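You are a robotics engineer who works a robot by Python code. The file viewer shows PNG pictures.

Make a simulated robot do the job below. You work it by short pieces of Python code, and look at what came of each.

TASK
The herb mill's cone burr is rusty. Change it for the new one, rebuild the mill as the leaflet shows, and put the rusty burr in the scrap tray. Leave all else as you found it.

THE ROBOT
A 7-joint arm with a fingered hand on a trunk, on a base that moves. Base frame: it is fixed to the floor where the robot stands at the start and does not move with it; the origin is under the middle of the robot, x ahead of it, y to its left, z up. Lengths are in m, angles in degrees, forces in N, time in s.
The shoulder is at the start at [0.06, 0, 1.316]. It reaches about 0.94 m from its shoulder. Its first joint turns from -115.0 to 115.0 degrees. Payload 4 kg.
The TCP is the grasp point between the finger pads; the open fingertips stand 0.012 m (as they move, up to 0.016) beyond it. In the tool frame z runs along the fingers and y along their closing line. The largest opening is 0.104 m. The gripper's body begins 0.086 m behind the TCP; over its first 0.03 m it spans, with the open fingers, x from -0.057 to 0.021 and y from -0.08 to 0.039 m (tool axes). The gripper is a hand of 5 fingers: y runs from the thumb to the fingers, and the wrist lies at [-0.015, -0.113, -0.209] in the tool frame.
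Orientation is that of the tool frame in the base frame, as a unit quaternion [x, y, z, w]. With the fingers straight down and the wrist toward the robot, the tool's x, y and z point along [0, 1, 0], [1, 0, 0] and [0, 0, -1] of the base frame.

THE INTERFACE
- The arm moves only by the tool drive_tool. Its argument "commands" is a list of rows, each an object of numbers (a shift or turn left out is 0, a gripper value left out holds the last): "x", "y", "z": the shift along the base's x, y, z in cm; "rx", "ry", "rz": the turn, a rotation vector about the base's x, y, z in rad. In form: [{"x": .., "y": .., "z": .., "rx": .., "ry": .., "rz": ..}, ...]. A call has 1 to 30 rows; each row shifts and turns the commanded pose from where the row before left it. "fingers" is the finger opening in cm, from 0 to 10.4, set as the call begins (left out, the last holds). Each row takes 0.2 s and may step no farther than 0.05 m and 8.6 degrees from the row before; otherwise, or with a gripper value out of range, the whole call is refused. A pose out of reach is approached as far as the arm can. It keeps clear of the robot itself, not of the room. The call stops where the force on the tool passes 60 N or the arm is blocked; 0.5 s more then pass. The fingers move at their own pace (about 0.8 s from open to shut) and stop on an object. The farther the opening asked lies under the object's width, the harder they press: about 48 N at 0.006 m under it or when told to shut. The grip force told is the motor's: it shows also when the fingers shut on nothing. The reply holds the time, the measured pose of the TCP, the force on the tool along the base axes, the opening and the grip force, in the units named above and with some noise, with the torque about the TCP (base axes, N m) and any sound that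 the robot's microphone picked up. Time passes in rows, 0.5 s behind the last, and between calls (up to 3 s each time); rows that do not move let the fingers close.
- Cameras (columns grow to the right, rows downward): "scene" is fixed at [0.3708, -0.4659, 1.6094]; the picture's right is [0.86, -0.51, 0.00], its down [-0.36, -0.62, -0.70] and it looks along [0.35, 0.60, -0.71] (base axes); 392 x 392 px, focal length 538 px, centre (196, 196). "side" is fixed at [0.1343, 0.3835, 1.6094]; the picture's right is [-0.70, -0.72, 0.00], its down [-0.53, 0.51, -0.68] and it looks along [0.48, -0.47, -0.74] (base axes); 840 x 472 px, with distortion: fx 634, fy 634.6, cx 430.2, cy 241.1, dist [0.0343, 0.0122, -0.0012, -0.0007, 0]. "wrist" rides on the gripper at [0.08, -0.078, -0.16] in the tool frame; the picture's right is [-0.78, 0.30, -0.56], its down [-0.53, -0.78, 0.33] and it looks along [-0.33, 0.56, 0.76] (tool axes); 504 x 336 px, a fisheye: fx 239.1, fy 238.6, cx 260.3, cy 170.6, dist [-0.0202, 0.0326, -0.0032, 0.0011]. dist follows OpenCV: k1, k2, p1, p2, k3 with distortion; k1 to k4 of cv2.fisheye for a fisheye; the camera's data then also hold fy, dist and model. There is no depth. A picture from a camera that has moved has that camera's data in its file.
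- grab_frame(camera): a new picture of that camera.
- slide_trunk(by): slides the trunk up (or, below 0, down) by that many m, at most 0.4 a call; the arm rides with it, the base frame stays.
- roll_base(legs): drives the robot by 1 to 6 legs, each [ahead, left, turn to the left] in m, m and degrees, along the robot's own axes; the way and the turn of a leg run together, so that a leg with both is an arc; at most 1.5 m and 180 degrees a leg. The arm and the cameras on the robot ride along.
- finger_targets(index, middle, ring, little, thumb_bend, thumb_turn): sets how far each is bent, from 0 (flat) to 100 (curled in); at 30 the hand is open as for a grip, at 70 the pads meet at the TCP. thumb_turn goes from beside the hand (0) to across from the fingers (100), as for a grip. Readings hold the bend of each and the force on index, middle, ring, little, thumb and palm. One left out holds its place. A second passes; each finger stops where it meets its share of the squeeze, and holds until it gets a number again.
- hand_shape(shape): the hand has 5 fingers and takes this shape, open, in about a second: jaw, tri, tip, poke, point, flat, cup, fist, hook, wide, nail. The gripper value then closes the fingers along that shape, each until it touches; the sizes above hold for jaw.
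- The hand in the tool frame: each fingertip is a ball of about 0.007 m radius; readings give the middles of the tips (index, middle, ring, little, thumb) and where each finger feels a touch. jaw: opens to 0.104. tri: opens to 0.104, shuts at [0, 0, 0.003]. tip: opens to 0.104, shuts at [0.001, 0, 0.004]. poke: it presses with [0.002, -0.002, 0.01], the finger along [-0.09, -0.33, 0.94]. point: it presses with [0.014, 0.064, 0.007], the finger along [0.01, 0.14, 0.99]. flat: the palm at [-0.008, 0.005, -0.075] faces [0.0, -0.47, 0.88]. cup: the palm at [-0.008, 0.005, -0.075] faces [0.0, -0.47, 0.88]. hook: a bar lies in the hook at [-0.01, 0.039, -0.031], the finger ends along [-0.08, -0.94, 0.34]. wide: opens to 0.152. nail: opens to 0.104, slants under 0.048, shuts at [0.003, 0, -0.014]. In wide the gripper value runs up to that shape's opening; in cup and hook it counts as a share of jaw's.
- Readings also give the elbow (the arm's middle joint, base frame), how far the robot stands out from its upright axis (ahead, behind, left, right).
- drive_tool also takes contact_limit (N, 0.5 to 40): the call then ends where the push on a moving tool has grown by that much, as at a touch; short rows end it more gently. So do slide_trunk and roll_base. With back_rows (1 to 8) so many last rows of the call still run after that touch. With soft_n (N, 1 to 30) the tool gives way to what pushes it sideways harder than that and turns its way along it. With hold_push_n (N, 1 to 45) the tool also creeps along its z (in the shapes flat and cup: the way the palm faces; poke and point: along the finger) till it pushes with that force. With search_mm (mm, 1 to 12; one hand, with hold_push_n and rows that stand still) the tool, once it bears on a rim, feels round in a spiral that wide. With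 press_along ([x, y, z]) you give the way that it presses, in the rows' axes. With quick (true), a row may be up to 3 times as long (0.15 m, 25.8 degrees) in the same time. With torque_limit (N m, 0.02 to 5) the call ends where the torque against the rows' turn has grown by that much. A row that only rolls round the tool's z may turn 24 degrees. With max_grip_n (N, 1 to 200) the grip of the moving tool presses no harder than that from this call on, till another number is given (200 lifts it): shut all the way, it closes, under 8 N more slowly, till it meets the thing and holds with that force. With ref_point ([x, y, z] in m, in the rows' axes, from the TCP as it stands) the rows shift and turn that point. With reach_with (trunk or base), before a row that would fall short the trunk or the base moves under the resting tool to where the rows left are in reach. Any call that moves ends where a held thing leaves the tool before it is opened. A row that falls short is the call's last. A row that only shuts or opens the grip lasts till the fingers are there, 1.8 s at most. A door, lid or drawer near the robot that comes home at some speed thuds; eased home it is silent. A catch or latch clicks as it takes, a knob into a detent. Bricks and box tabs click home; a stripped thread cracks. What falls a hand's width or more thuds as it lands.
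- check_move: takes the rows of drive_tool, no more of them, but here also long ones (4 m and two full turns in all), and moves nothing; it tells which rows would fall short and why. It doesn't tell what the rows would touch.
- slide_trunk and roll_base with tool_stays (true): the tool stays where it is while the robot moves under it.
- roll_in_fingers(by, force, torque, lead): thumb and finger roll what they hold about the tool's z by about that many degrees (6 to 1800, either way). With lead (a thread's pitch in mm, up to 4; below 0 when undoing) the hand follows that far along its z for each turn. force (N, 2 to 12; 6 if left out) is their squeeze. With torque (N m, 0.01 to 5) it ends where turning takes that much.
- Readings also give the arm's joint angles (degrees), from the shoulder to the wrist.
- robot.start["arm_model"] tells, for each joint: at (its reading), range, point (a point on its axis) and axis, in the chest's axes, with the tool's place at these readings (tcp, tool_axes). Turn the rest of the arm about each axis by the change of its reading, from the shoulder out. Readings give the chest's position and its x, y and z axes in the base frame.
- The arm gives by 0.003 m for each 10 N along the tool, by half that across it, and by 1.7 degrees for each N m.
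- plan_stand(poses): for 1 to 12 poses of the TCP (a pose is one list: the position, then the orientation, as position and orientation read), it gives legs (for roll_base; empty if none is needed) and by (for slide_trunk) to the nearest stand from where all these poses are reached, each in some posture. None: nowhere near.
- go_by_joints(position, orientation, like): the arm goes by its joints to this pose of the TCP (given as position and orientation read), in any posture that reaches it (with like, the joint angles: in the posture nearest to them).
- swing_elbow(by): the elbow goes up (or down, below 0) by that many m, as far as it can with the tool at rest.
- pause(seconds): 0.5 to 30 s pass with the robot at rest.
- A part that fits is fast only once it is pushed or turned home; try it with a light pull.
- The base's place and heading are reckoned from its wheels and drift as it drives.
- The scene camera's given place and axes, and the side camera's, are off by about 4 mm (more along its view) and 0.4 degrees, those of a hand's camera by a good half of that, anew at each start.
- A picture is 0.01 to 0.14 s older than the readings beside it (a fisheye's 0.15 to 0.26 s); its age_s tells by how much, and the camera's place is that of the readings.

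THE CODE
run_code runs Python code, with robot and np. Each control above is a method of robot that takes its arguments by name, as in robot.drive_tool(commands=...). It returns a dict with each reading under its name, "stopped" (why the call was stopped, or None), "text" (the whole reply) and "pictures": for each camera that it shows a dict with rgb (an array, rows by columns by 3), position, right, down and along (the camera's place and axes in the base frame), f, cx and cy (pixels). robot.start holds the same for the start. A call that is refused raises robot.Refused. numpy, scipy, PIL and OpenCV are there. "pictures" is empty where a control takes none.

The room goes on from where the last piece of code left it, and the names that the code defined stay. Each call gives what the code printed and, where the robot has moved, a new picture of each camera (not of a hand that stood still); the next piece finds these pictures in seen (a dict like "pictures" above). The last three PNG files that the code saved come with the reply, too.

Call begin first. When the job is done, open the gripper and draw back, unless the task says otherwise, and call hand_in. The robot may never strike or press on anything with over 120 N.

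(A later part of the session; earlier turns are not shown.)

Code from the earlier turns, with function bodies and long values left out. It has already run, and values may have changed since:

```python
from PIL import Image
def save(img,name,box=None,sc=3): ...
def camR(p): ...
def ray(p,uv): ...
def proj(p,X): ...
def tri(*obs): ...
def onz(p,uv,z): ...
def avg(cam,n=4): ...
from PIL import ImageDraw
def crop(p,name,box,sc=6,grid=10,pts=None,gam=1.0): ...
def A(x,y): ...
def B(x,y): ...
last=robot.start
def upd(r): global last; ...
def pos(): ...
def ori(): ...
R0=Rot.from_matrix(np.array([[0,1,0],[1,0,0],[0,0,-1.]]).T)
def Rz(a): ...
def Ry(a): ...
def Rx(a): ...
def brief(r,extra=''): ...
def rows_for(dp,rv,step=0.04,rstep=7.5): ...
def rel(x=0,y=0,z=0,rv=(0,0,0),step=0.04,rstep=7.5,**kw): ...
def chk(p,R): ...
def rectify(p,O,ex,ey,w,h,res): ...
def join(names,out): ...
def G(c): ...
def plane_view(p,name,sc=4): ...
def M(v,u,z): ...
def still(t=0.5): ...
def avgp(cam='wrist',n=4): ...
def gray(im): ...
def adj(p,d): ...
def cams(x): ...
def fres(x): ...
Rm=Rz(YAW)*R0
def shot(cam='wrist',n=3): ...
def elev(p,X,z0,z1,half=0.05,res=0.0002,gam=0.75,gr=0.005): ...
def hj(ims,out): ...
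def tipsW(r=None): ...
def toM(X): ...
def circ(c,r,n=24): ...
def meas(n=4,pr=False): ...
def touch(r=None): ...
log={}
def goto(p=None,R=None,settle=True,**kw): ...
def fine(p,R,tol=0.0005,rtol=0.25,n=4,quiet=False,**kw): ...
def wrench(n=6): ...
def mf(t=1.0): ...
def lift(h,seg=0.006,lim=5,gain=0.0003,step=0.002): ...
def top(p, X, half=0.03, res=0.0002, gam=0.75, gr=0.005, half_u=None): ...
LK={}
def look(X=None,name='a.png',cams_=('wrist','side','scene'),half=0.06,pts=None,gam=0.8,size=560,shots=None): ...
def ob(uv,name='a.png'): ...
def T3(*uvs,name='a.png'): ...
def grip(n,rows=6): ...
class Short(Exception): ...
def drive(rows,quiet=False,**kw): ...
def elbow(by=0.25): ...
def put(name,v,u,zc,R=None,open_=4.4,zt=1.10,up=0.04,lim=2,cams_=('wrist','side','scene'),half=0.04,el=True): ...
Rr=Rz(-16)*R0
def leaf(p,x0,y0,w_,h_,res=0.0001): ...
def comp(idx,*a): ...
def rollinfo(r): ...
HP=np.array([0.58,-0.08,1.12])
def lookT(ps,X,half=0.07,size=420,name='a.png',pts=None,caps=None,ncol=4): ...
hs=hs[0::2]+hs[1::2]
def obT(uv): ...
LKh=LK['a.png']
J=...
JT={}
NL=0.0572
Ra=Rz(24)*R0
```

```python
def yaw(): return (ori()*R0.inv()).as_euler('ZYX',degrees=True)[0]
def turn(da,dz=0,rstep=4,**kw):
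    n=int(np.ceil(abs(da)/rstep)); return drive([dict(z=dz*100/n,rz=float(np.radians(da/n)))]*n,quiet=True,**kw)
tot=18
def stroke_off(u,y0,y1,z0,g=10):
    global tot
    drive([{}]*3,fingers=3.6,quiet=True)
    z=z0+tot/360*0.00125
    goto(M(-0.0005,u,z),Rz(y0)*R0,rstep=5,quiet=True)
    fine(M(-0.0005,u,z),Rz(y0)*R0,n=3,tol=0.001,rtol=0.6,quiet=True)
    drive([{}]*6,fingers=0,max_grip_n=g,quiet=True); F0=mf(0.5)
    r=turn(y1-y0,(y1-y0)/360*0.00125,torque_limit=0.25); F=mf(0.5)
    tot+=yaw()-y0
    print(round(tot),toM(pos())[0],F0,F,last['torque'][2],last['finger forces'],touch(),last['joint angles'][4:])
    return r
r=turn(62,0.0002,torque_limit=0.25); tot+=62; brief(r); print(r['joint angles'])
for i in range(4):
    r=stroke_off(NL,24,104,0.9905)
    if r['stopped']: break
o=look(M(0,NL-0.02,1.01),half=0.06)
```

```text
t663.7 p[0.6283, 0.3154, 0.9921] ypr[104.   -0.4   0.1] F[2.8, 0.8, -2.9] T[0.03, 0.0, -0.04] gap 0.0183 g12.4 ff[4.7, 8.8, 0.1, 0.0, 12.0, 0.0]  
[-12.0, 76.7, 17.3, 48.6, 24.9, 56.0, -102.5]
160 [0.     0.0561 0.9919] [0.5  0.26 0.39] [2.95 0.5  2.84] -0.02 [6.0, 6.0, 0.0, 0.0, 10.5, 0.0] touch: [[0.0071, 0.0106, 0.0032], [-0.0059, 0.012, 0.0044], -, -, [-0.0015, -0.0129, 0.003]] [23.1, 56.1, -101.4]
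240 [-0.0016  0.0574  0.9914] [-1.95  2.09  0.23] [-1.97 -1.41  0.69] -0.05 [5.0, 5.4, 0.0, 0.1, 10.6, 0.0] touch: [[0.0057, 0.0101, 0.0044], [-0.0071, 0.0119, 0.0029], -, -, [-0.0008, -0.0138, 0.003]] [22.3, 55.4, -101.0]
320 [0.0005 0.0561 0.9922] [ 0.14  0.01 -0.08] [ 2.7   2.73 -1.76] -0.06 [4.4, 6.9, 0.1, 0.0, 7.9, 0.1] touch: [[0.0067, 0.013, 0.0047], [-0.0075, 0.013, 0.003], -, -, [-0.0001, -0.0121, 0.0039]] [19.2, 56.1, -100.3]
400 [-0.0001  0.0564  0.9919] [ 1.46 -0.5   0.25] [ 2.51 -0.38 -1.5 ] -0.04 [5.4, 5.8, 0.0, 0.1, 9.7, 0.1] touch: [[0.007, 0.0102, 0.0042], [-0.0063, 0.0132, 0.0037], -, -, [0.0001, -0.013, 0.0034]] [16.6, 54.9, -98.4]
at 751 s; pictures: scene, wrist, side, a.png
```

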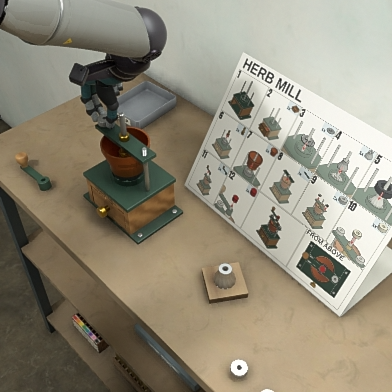

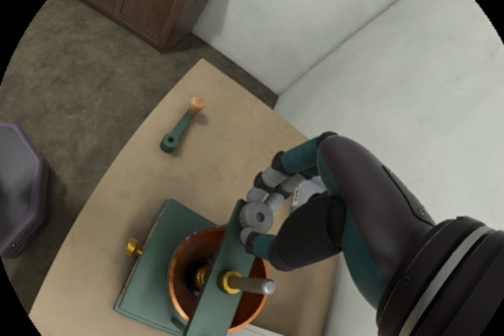

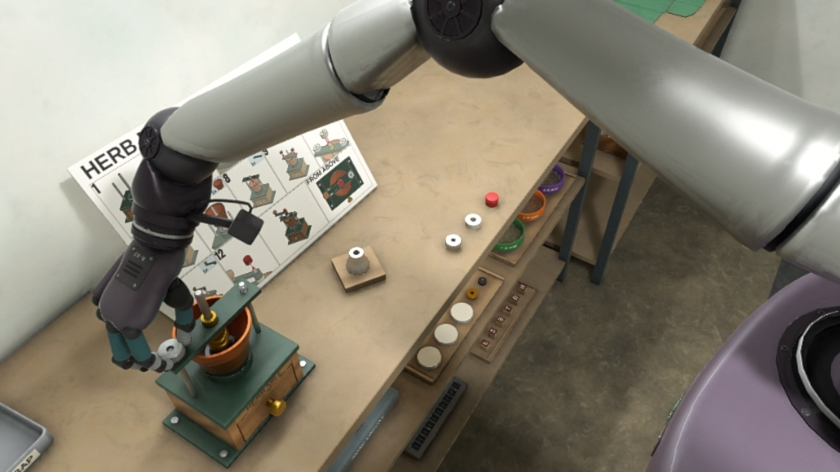

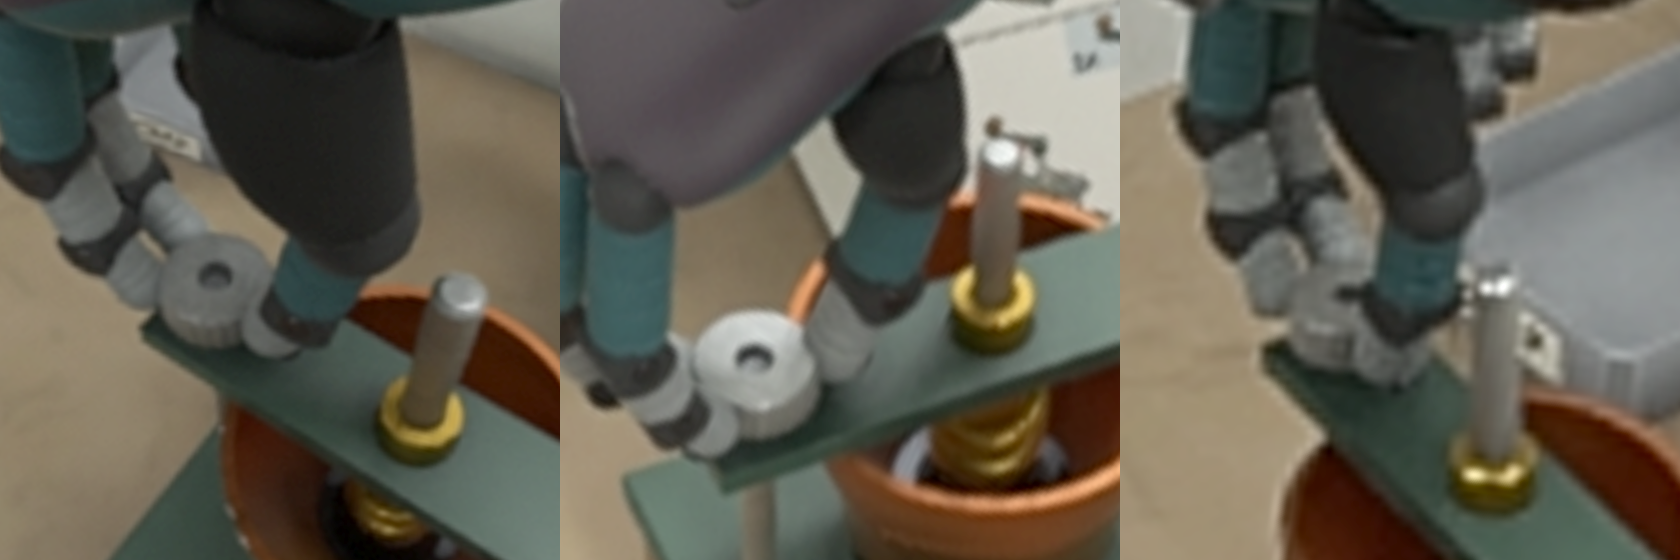

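```python
while tot<1560:
    r=stroke_off(NL,24,104,0.9905)
    if r['stopped']: break
o=look(M(0,NL-0.01,1.0),half=0.04)
```

```text
480 [-0.0008  0.0558  0.9909] [ 0.58  0.59 -0.08] [1.58 1.69 0.94] -0.05 [3.1, 7.1, 0.0, 0.0, 8.3, 0.1] touch: [[0.0057, 0.012, 0.0031], [-0.0071, 0.0129, 0.004], -, -, [0.0008, -0.0117, 0.0016]] [14.8, 55.2, -98.5]
560 [-0.0002  0.0561  0.9922] [ 0.76 -0.19  0.81] [ 5.4   3.86 -0.38] 0.01 [3.9, 9.5, 0.1, 0.0, 7.8, 0.0] touch: [[0.0057, 0.012, 0.0027], [-0.0052, 0.0129, 0.0047], -, -, [-0.0011, -0.0127, 0.0023]] [15.2, 54.2, -98.2]
639 [-0.0002  0.0569  0.995 ] [ 2.58 -0.63  0.61] [6.3  4.7  0.98] -0.02 [5.7, 8.1, 0.0, 0.0, 8.3, 0.0] touch: [[0.0074, 0.0111, 0.0037], [-0.0069, 0.0121, 0.0048], -, -, [-0.0019, -0.0133, 0.0022]] [12.2, 54.2, -97.4]
720 [-0.002   0.0554  0.9922] [1.62 0.9  0.22] [4.5  0.72 0.36] -0.06 [3.1, 7.3, 0.0, 0.0, 9.2, 0.1] touch: [[0.0048, 0.0115, 0.0025], [-0.0087, 0.0132, 0.0043], -, -, [-0.0001, -0.0114, 0.0017]] [10.2, 55.0, -96.4]
800 [0.0007 0.0562 0.9915] [-0.54 -0.96  0.62] [1.82 0.66 1.46] 0.0 [3.7, 6.2, 0.0, 0.0, 8.8, 0.0] touch: [[0.0052, 0.0117, 0.0035], [-0.0059, 0.0111, 0.004], -, -, [-0.0009, -0.0117, 0.004]] [8.3, 54.8, -95.4]
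880 [-0.0002  0.0566  0.9932] [0.54 0.27 0.39] [1.36 1.82 0.46] 0.01 [3.8, 6.3, 0.1, 0.0, 7.6, 0.0] touch: [[0.0045, 0.0127, 0.004], [-0.0067, 0.0123, 0.004], -, -, [-0.0008, -0.0117, 0.0025]] [7.0, 54.4, -94.6]
960 [-0.0009  0.0581  0.9939] [2.31 0.62 0.23] [2.59 1.49 0.07] -0.02 [6.1, 5.8, 0.0, 0.1, 9.7, 0.1] touch: [[0.0073, 0.0105, 0.0054], [-0.006, 0.0116, 0.0036], -, -, [-0.0006, -0.0129, 0.0033]] [6.7, 54.3, -94.9]
1039 [-0.0007  0.0552  0.9949] [-0.72 -0.35  0.51] [ 1.13 -0.87  0.71] 0.0 [3.8, 5.7, 0.1, 0.0, 9.4, 0.0] touch: [[0.007, 0.0127, 0.0044], [-0.0058, 0.0148, 0.0036], -, -, [-0.0017, -0.0119, 0.0028]] [4.1, 54.7, -93.3]
1119 [-0.0022  0.0569  0.9937] [0.69 1.77 0.19] [-2.07 -1.65  0.75] -0.04 [4.3, 4.3, 0.1, 0.0, 9.6, 0.0] touch: [[0.0068, 0.0099, 0.0034], [-0.0086, 0.0119, 0.0049], -, -, [0.0002, -0.0137, 0.0029]] [5.1, 53.9, -93.7]
1199 [-0.0004  0.0563  0.9938] [ 1.27  0.14 -0.31] [2.12 2.4  1.71] -0.05 [5.7, 6.5, 0.0, 0.0, 9.0, 0.0] touch: [[0.0062, 0.0107, 0.0044], [-0.0058, 0.0129, 0.004], -, -, [-0.0007, -0.0122, 0.0025]] [1.0, 54.8, -92.3]
1279 [-0.0003  0.0582  0.9949] [ 2.86  2.2  -0.08] [-1.89  2.43  1.23] -0.01 [6.2, 6.0, 0.0, 0.0, 8.9, 0.0] touch: [[0.0061, 0.0114, 0.0042], [-0.0062, 0.0112, 0.004], -, -, [-0.0006, -0.0126, 0.0036]] [0.0, 54.9, -91.5]
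1359 [0.0003 0.0568 0.994 ] [-0.62  1.24  0.88] [1.   2.04 3.58] -0.01 [5.1, 6.4, 0.0, 0.0, 8.8, 0.0] touch: [[0.0072, 0.0115, 0.0039], [-0.0073, 0.0121, 0.0037], -, -, [-0.0002, -0.0135, 0.0038]] [-3.6, 55.1, -90.2]
1440 [-0.0003  0.0562  0.9944] [1.32 0.06 0.08] [1.53 1.58 1.19] -0.04 [4.7, 5.8, 0.0, 0.0, 8.8, 0.0] touch: [[0.0072, 0.0107, 0.0039], [-0.0053, 0.013, 0.005], -, -, [-0.0002, -0.0119, 0.0033]] [-6.7, 54.5, -89.4]
1520 [0.0003 0.0576 0.9947] [0.13 0.47 0.21] [-3.02 -0.79  0.11] 0.03 [4.3, 5.5, 0.0, 0.0, 9.2, 0.0] touch: [[0.0061, 0.0115, 0.0029], [-0.0073, 0.0123, 0.0042], -, -, [-0.0005, -0.0135, 0.0028]] [-7.4, 54.4, -88.6]
1599 [-0.0008  0.0579  0.9973] [0.99 0.43 0.26] [-0.3  -0.53  0.06] 0.03 [1.8, 4.9, 0.0, 0.0, 6.2, 0.0] touch: [[0.0046, 0.0115, 0.0051], [-0.0066, 0.0116, 0.0031], -, -, [0.0001, -0.0131, 0.0025]] [-9.6, 54.7, -87.6]
at 1083 s; pictures: scene, wrist, side, a.png
```

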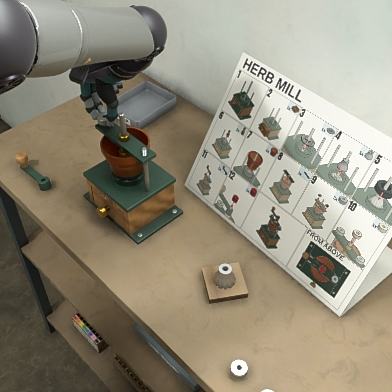

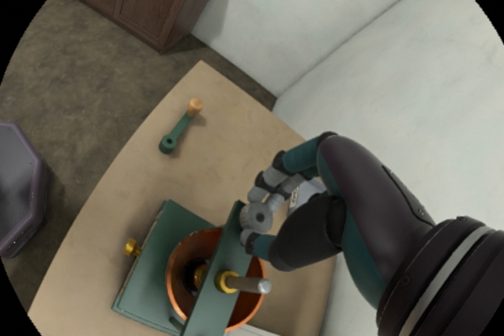

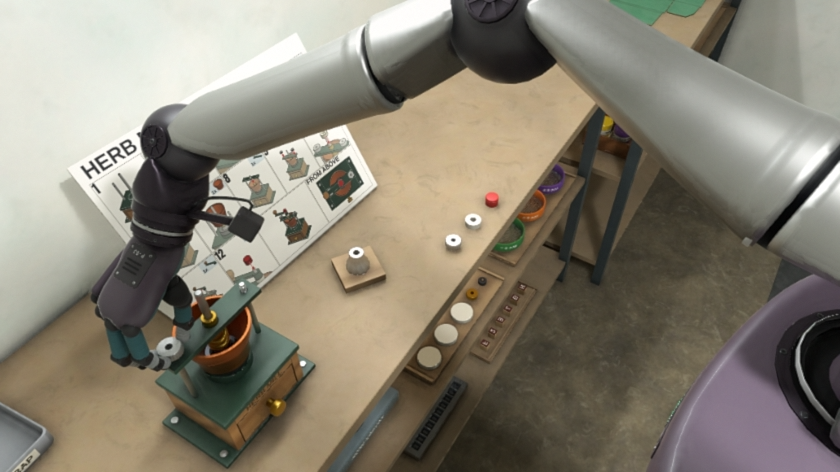

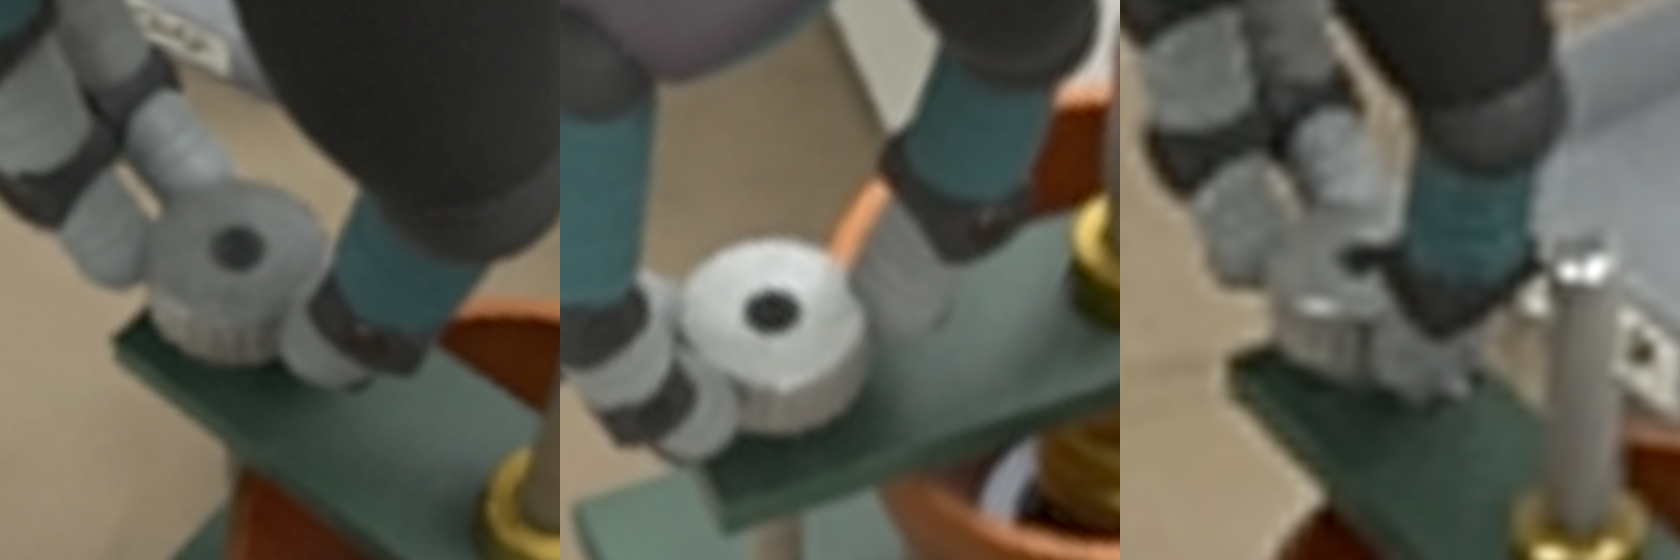

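```python
drive([{}]*3,fingers=0,max_grip_n=12)
free=True
for i in range(3):
    r=rel(z=0.002,step=0.001,contact_limit=4,quiet=True); F=mf(); print(toM(pos())[0],F,touch())
    if r['stopped'] or F[2]<-3.5: free=False; break
if free:
    lift(0.014,seg=0.005); rel(z=0.015,step=0.01,quiet=True); still(1)
o=look(M(0,NL-0.01,1.0),half=0.04)
```

```text
t1083.9 p[0.6264, 0.3176, 0.9972] ypr[103.9  -0.3   0.2] F[-0.2, -0.7, 0.6] T[-0.04, -0.01, -0.02] gap 0.0205 g7.8 ff[2.0, 5.5, 0.0, 0.0, 7.2, 0.0]  
[-0.0005  0.0574  0.9977] [-0.19 -0.58 -0.39] touch: [[0.0048, 0.0112, 0.0024], [-0.0071, 0.0114, 0.0046], -, -, [0.0001, -0.0135, 0.0027]]
[-0.0004  0.0571  0.9994] [ 0.13 -1.08 -1.04] touch: [[0.0047, 0.0104, 0.004], [-0.0075, 0.0125, 0.0043], -, -, [-0.0001, -0.0132, 0.0029]]
[-0.0005  0.0577  1.0002] [ 0.44 -0.62 -0.67] touch: [[0.0055, 0.0106, 0.0024], [-0.0068, 0.0119, 0.0039], -, -, [0.001, -0.0129, 0.0035]]
[-0.0008  0.0575  1.0073] [ 0.05  0.05 -0.25] [2.5, 6.2, 0.0, 0.1, 7.6, 0.0] 0.0215 []
[-0.0005  0.0592  1.0117] [-0.13  0.49 -0.52] [2.9, 5.8, 0.0, 0.2, 7.5, 0.0] 0.0215 []
[0.0005 0.0577 1.0131] [ 0.04  0.12 -0.47] [3.0, 5.7, 0.1, 0.1, 7.6, 0.0] 0.0215 []
[0.0004 0.057  1.016 ] [ 0.15  0.02 -0.4 ] [2.9, 6.3, 0.1, 0.1, 7.8, 0.0] 0.0215 []
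at 1100 s; pictures: scene, wrist, side, a.png
```

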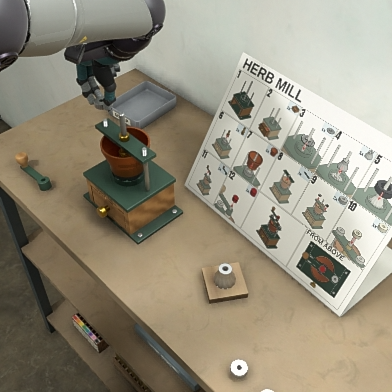

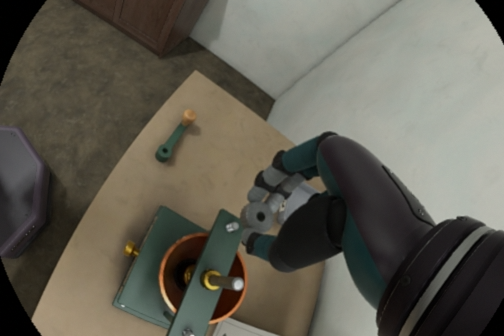

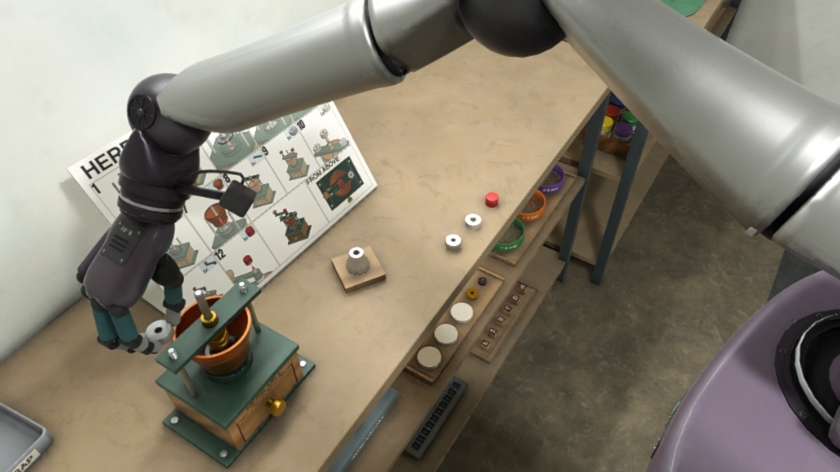

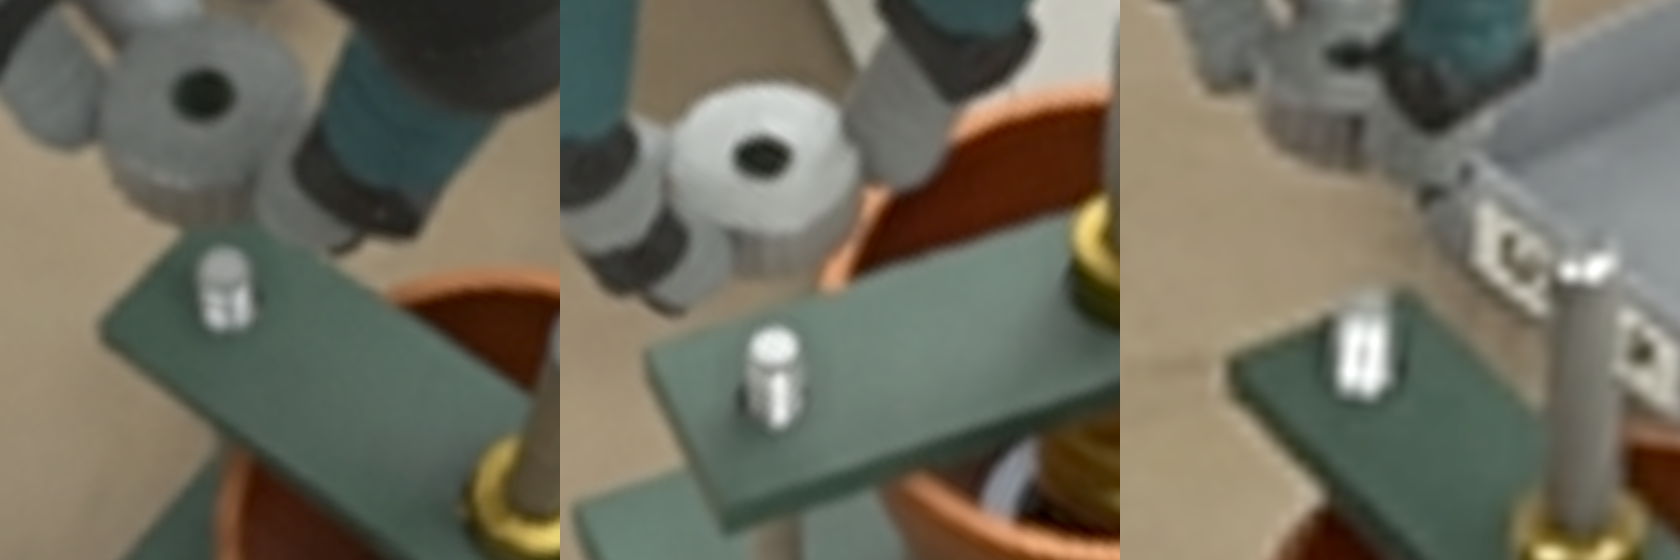

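```python
def settle_down(lim=2,need=0.3,maxd=0.025):
    z0=pos()[2]
    r=rel(z=-maxd,step=0.0015,contact_limit=lim,quiet=True); F=mf(1.5); print('meanF',F,toM(pos())[0])
    k=0
    while F[2]<need and k<8:
        rel(z=-0.0006,step=0.001,quiet=True); F=mf(1.5); k+=1; print('  meanF',F,toM(pos())[0])
    return F[2]>=need
def put(name,v,u,zc,R=None,open_=4.4,zt=1.10,up=0.04,lim=2,cams_=('wrist','side','scene'),half=0.04,el=False,tolz=0.003,release=True):
    R=R or Rm
    p=toM(pos())[0]
    goto(M(p[0],p[1],max(zt,p[2])),None,step=0.02,quiet=True,settle=False)
    if el: elbow()
    goto(M(v,u,zt),R,step=0.03,rstep=5,quiet=True)
    goto(M(v,u,zc+0.012),R,step=0.02,quiet=True); still(1.5); print(touch(),last['joint angles'])
    if not settle_down(lim,maxd=0.018): print('NO TOUCH'); return False
    log[name+'_put']=(pos(),ori(),last['fingertips'],touch())
    if abs(pos()[2]-zc)>tolz or not release: print('not released'); return False
    drive([{}]*5,fingers=open_,quiet=True)
    rel(z=up,step=0.01,quiet=True); still(1)
    log[name+'_shots']=look(log[name+'_put'][0],half=half,cams_=cams_,name='b.png')
    return True
rel(z=0.06,step=0.02,quiet=True)
goto(M(-0.03,0,1.10),Rm,rstep=5); print(last['joint angles'])
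if put('nutL',-0.035,-0.45,0.8145,R=Rr,zt=1.09):
    rel(z=0.1,quiet=True)
    goto(M(-0.06,-0.15,1.08),Rr,quiet=True)
    goto(M(0,-0.06,1.07),Rm,fingers=5); still(1.5); print(last['joint angles'])
    o=look(M(0,0,0.977),half=0.08,name='c.png')
    ims=[top(o[c],M(0,0,0.977),half=0.025,half_u=0.08,res=0.00012) for c in o]
    Image.fromarray(np.vstack([np.array(i) for i in ims])).save('a.png')
```

```text
t1106.8 p[0.6131, 0.257, 1.0994] ypr[14.1 -0.1 -0.3] F[0.0, -0.4, -0.5] T[0.04, -0.02, -0.02] gap 0.0206 g8.2 ff[2.6, 5.8, 0.1, 0.0, 7.0, 0.1]  
[-38.8, 44.5, -17.2, 93.3, 14.5, 7.0, 2.3]
touch: [[0.0055, 0.0121, 0.0042], [-0.0075, 0.0124, 0.0037], -, -, [0.0005, -0.0123, 0.0027]] [18.2, 88.3, 2.2, 55.5, 10.1, -1.3, -13.1]
t1122.4 p[0.7174, -0.1818, 0.8149] ypr[-15.9   0.2  -0.1] F[-0.8, 0.3, 0.9] T[-0.03, -0.01, -0.01] gap 0.0203 g8.3 ff[2.6, 6.6, 0.0, 0.0, 7.9, 0.1] STOP:stopped in row 12: the force on the tool changed by as much as was asked; the commanded pose now lies on the row's line, as far along as the tool got 
meanF [-0.07  0.06  0.13] [-0.0345 -0.4487  0.8153]
  meanF [-0.2   0.14 -0.17] [-0.0346 -0.4487  0.8153]
  meanF [ 0.   -0.46  1.7 ] [-0.0347 -0.4486  0.8149]
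t1140.5 p[0.6603, 0.205, 1.0739] ypr[14.1  0.3  0.2] F[-0.3, -0.1, 0.0] T[0.02, 0.02, 0.01] gap 0.0492 g0.0 ff[0.1, 0.1, 0.0, 0.0, 0.0, 0.0]  
[-23.5, 49.3, -7.3, 87.6, 15.2, 6.1, -8.0]
at 1142 s; pictures: scene, wrist, side, b.png, c.png, a.png
```

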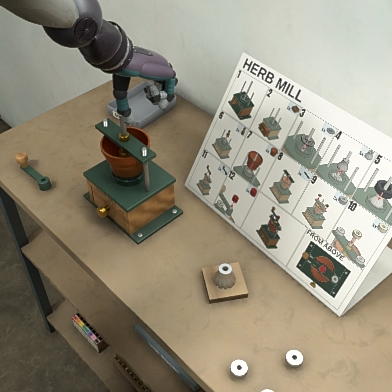

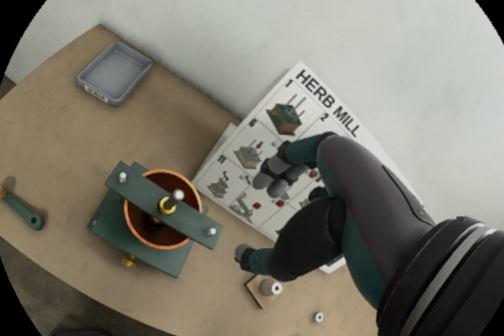

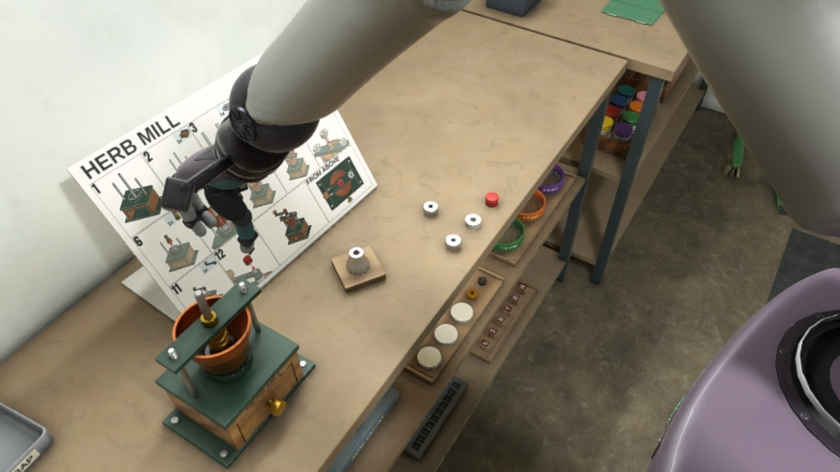

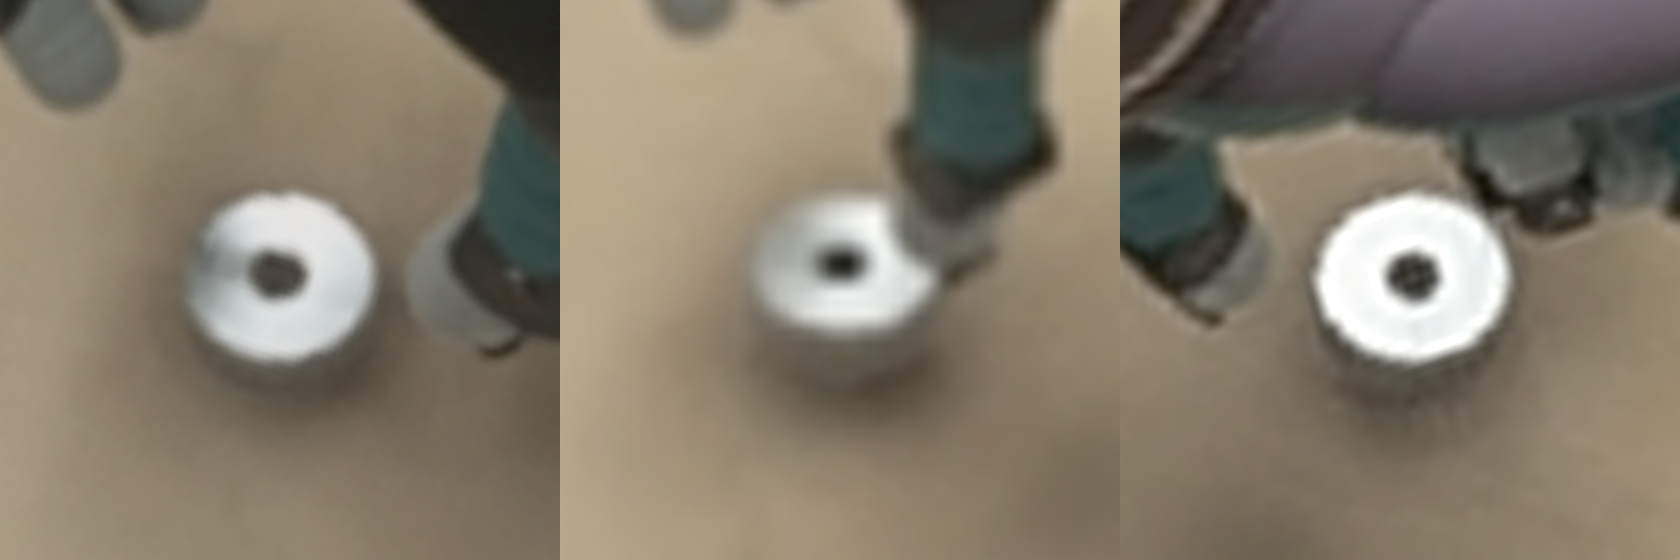

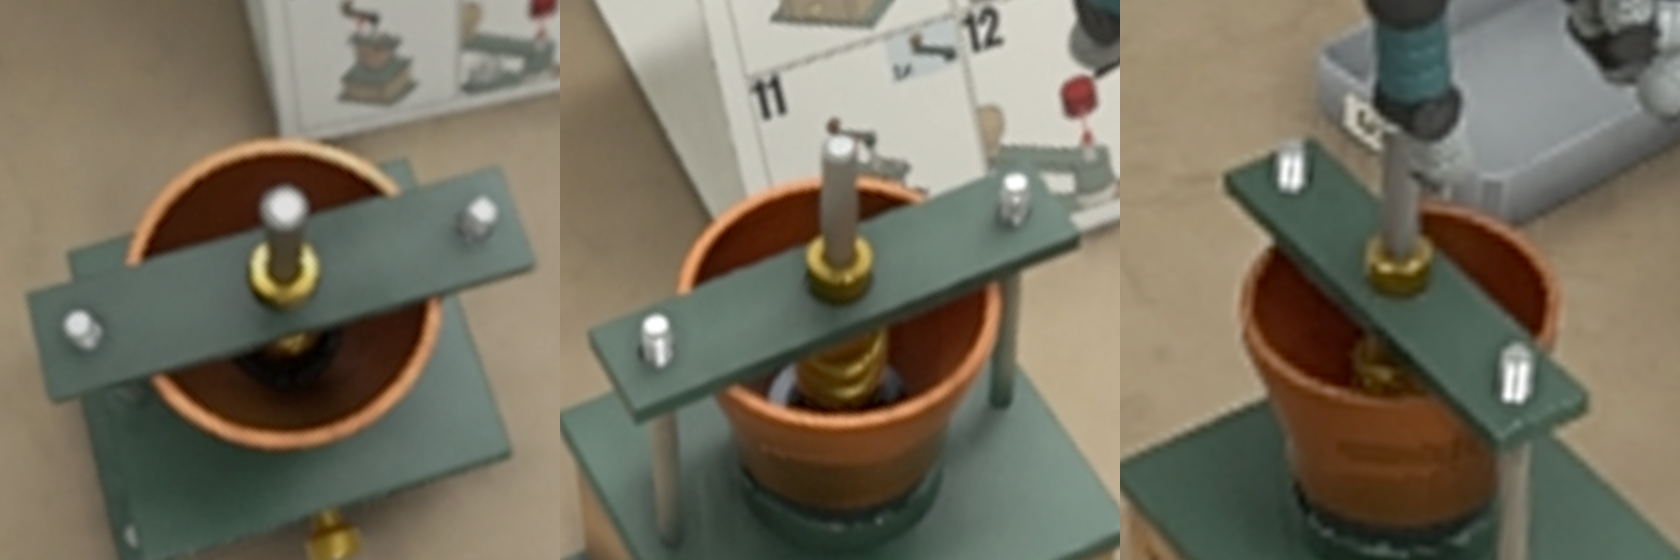

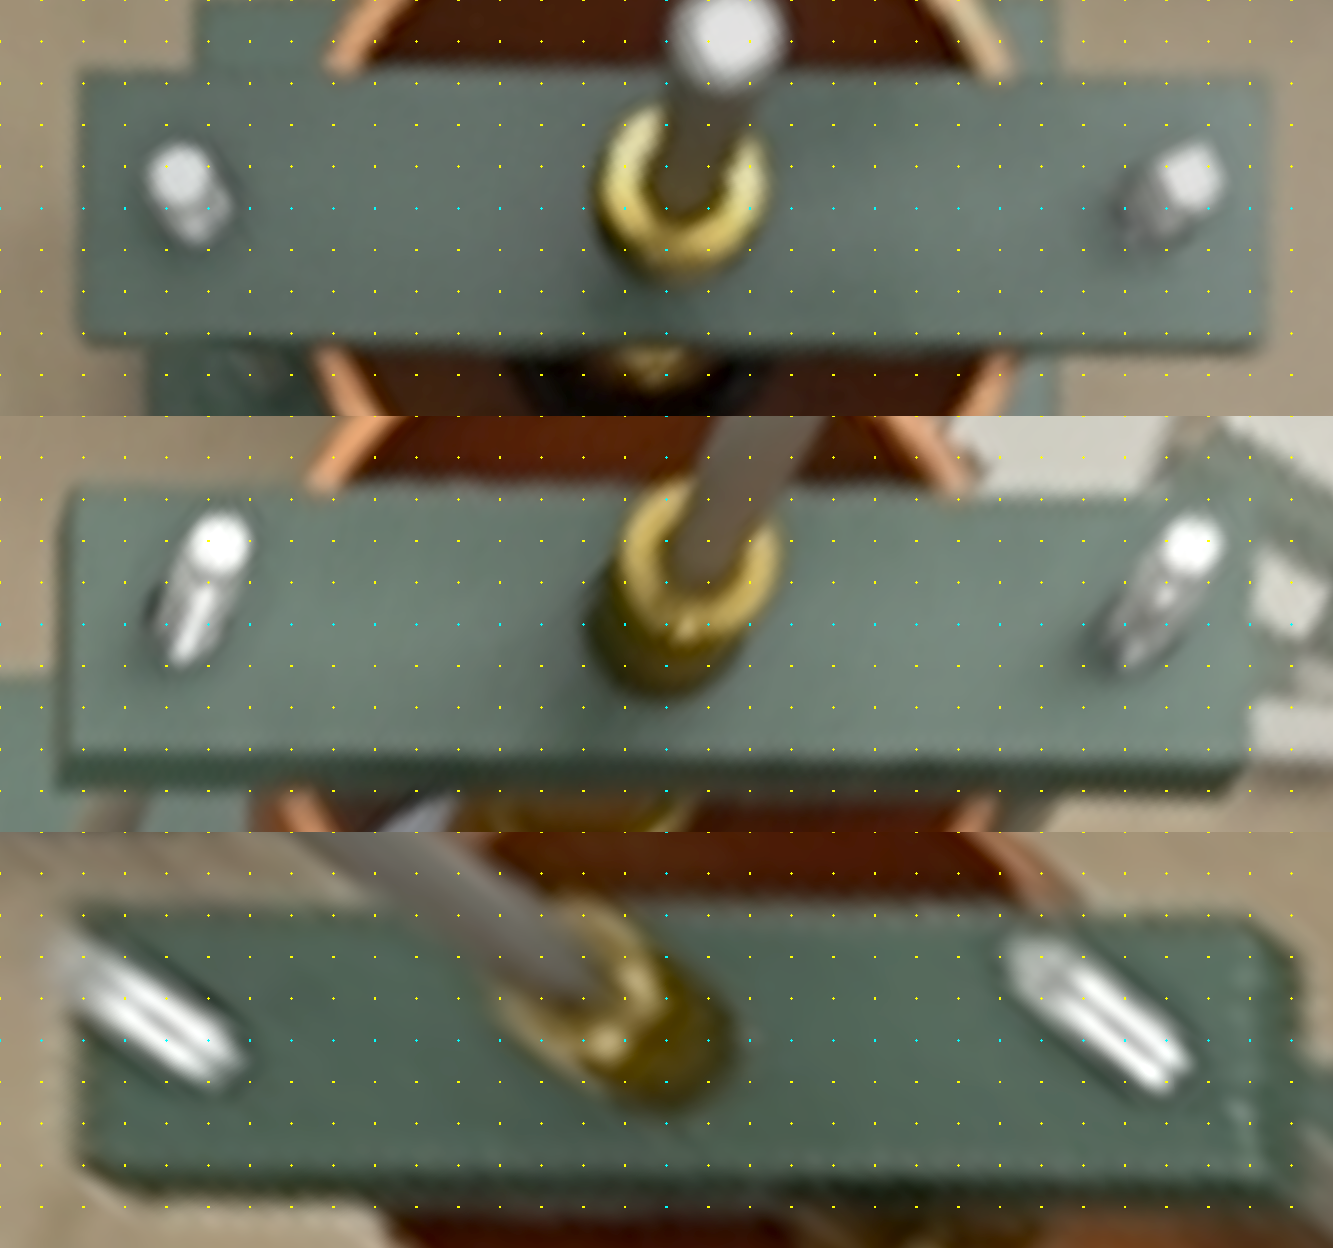

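```python
goto(M(-0.001,0,1.06),Rm,fingers=3.2,quiet=True)
fine(M(-0.001,0,1.02),Rm,n=3,contact_limit=3)
goto(M(-0.001,0,0.995),Rm,step=0.005,contact_limit=2)
fine(M(-0.001,0,0.995),Rm,n=3)
settle_down(2,maxd=0.01); print(last['finger forces'],touch())
rel(z=0.001,quiet=True); print(mf(),pos())
grip(12)
log['bridge_pick']=(pos(),ori(),last['fingertips'],touch())
lift(0.006,seg=0.003)
o=look(M(0,0,0.985),half=0.08)
```

```text
fine M [-0.0019  0.0005  1.0179] err [-1.   0.2 -2.1] ang 0.24 it2 F[0.6, 0.3, -0.2]
t1156.3 p[0.6378, 0.263, 0.9961] ypr[14.1 -0.1 -0.2] F[-0.5, 0.1, 0.5] T[-0.01, 0.01, -0.03] gap 0.0306 g0.1 ff[0.0, 0.1, 0.0, 0.1, 0.0, 0.0]  
fine M [-0.0002 -0.0014  0.995 ] err [ 1.1 -1.2  0. ] ang 0.23 it2 F[1.0, 0.0, -0.7]
meanF [-0.08  0.17 -0.01] [-0.001  -0.0008  0.9854]
  meanF [-0.01  0.26 -0.05] [-0.001  -0.0008  0.9854]
  meanF [0.39 0.27 0.44] [-0.      0.0005  0.9841]
[0.2, 0.3, 0.1, 0.1, 0.0, 0.1] None
[0.02 0.06 0.  ] [0.6394 0.2611 0.9842]
t1175.3 p[0.64, 0.2619, 0.9866] ypr[14.1 -0.3 -0. ] F[0.7, 0.2, 2.7] T[0.04, -0.1, 0.01] gap 0.0216 g12.1 ff[4.6, 5.6, 0.1, 0.0, 7.8, 0.0]  
touch: [[0.0104, 0.0149, 0.0112], [-0.0062, 0.0156, 0.0109], -, -, [-0.0055, -0.0146, 0.0098]] [[0.0077, 0.0152, 0.0026], [-0.0088, 0.0187, 0.0038], [0.0002, -0.015, 0.002]] meanF [0.51 0.15 2.86] M [-0.0012  0.0005  0.9866]
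[-0.0005  0.0014  0.9879] [-1.15  0.02 -1.34] [2.6, 4.8, 0.0, 0.1, 8.2, 0.0] 0.0213 []
[-0.0003  0.0013  0.9908] [-0.83 -0.42 -0.64] [2.6, 4.7, 0.0, 0.0, 8.0, 0.0] 0.0209 []
[0.0007 0.0009 0.9957] [-0.39  0.11 -0.88] [2.5, 5.1, 0.0, 0.1, 7.7, 0.1] 0.0209 []
at 1182 s; pictures: scene, wrist, side, a.png
```

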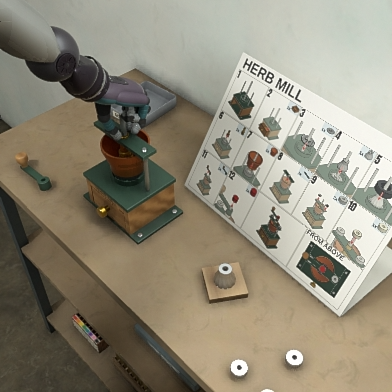

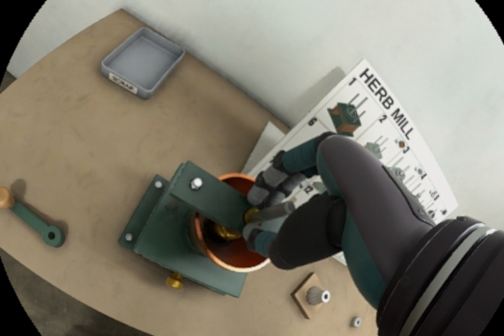

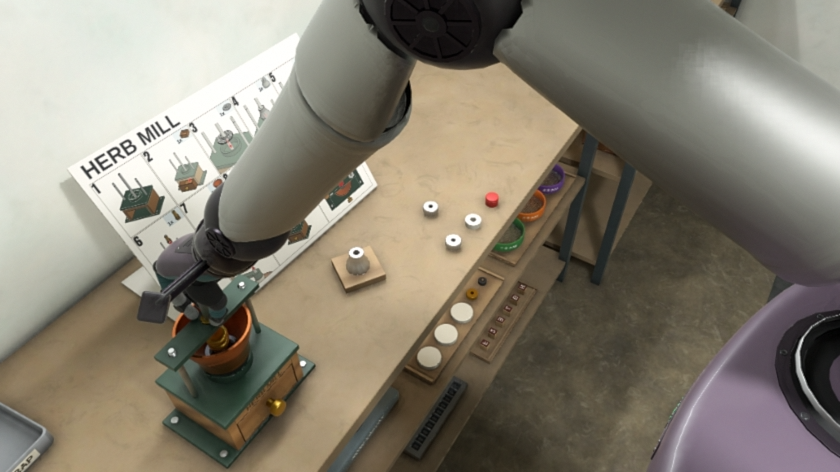

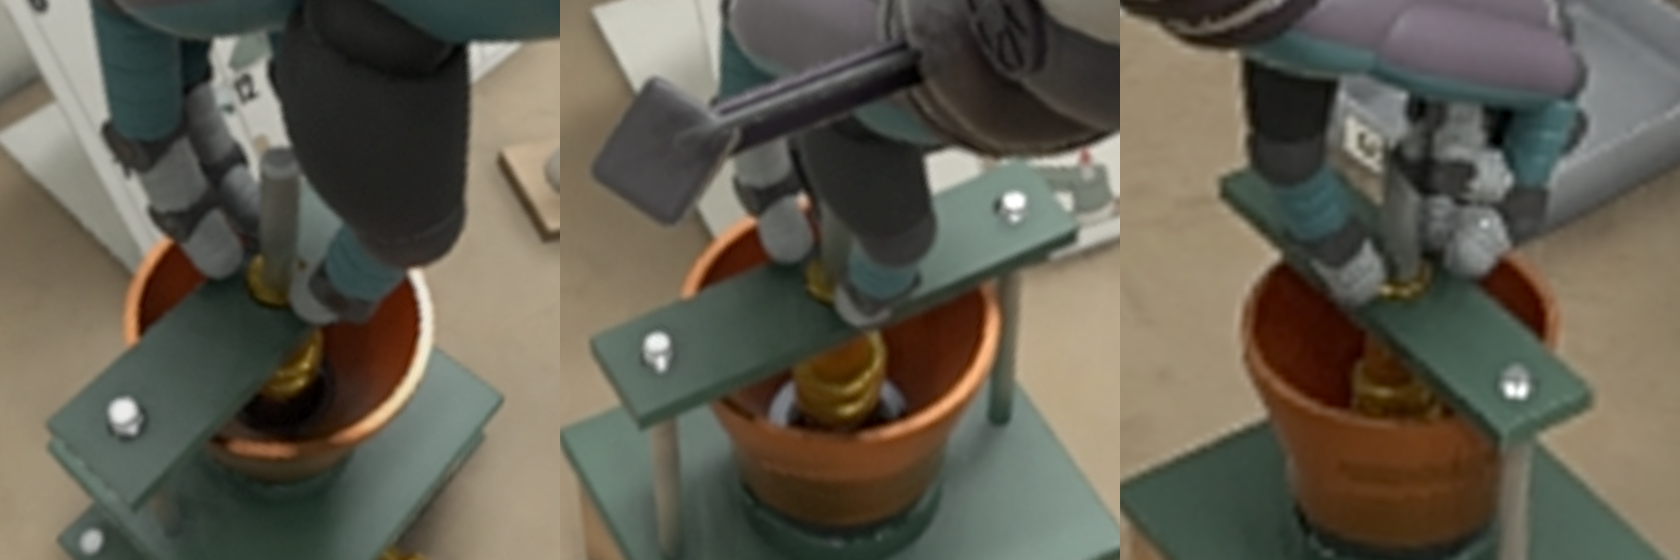

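```python
print(touch())
settle_down(2,maxd=0.012)
drive([{}]*5,fingers=5.0)
goto(M(0,0,0.9778),Rm,step=0.004,contact_limit=2)
fine(M(0,0,0.9778),Rm,n=4,contact_limit=2)
o=look(M(0,0,0.985),half=0.08,name='b.png')
grip(12)
log['bridge_pick']=(pos(),ori(),last['fingertips'],touch())
lift(0.006,seg=0.003); print(touch())
o=look(M(0,0,0.985),half=0.08)
```

```text
touch: [[0.0121, 0.016, 0.0111], [-0.0073, 0.0158, 0.0109], -, -, [-0.0057, -0.0163, 0.01]]
t1184.1 p[0.6409, 0.2619, 0.9889] ypr[14.  -0.1 -0.3] F[0.6, -0.2, 1.4] T[0.02, -0.04, -0.01] gap 0.0209 g11.6 ff[4.4, 4.9, 0.1, 0.0, 8.9, 0.0] STOP:stopped in row 6: the force on the tool changed by as much as was asked; the commanded pose now lies on the row's line, as far along as the tool got 
meanF [0.39 0.16 0.47] [-0.0004  0.0003  0.9889]
t1188.1 p[0.6405, 0.2622, 0.9885] ypr[14.  -0.1 -0.3] F[-0.4, 0.6, 0.3] T[0.04, 0.01, -0.02] gap 0.0501 g0.0 ff[0.0, 0.0, 0.0, 0.0, 0.0, 0.0]  
t1190.8 p[0.6411, 0.2618, 0.9772] ypr[14.1  0.   0.4] F[0.4, -0.5, -0.5] T[0.01, 0.01, 0.04] gap 0.0501 g0.1 ff[0.1, 0.1, 0.1, 0.0, 0.1, 0.0]  
fine M [0.0002 0.0012 0.9782] err [-0.   1.2  0.4] ang 0.29 it3 F[0.4, -1.5, 0.1]
t1204.3 p[0.6413, 0.2628, 0.9782] ypr[14.1  0.2  0.1] F[0.7, -0.4, -0.2] T[0.02, 0.04, 0.01] gap 0.0281 g12.3 ff[5.7, 4.9, 0.0, 0.1, 10.4, 0.0]  
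touch: [[0.0087, 0.0144, 0.0042], [-0.0092, 0.0154, 0.0043], -, -, [-0.0003, -0.0165, 0.0018]] [[0.0088, 0.0191, 0.0044], [-0.0087, 0.0202, 0.0044], [0.0, -0.0235, 0.0026]] meanF [0.05 0.07 0.21] M [0.0003 0.0011 0.9782]
[0.0007 0.0015 0.982 ] [ 0.23 -0.02 -1.32] [5.7, 4.9, 0.1, 0.1, 10.1, 0.0] 0.0281 []
[0.0005 0.0004 0.9835] [ 1.14  0.2  -0.96] [5.9, 5.3, 0.1, 0.0, 10.2, 0.0] 0.0263 []
touch: [[0.0093, 0.0149, 0.0038], [-0.0087, 0.0148, 0.0039], -, -, [0.0012, -0.0173, 0.0037]]
at 1209 s; pictures: scene, wrist, side, b.png, a.png
```

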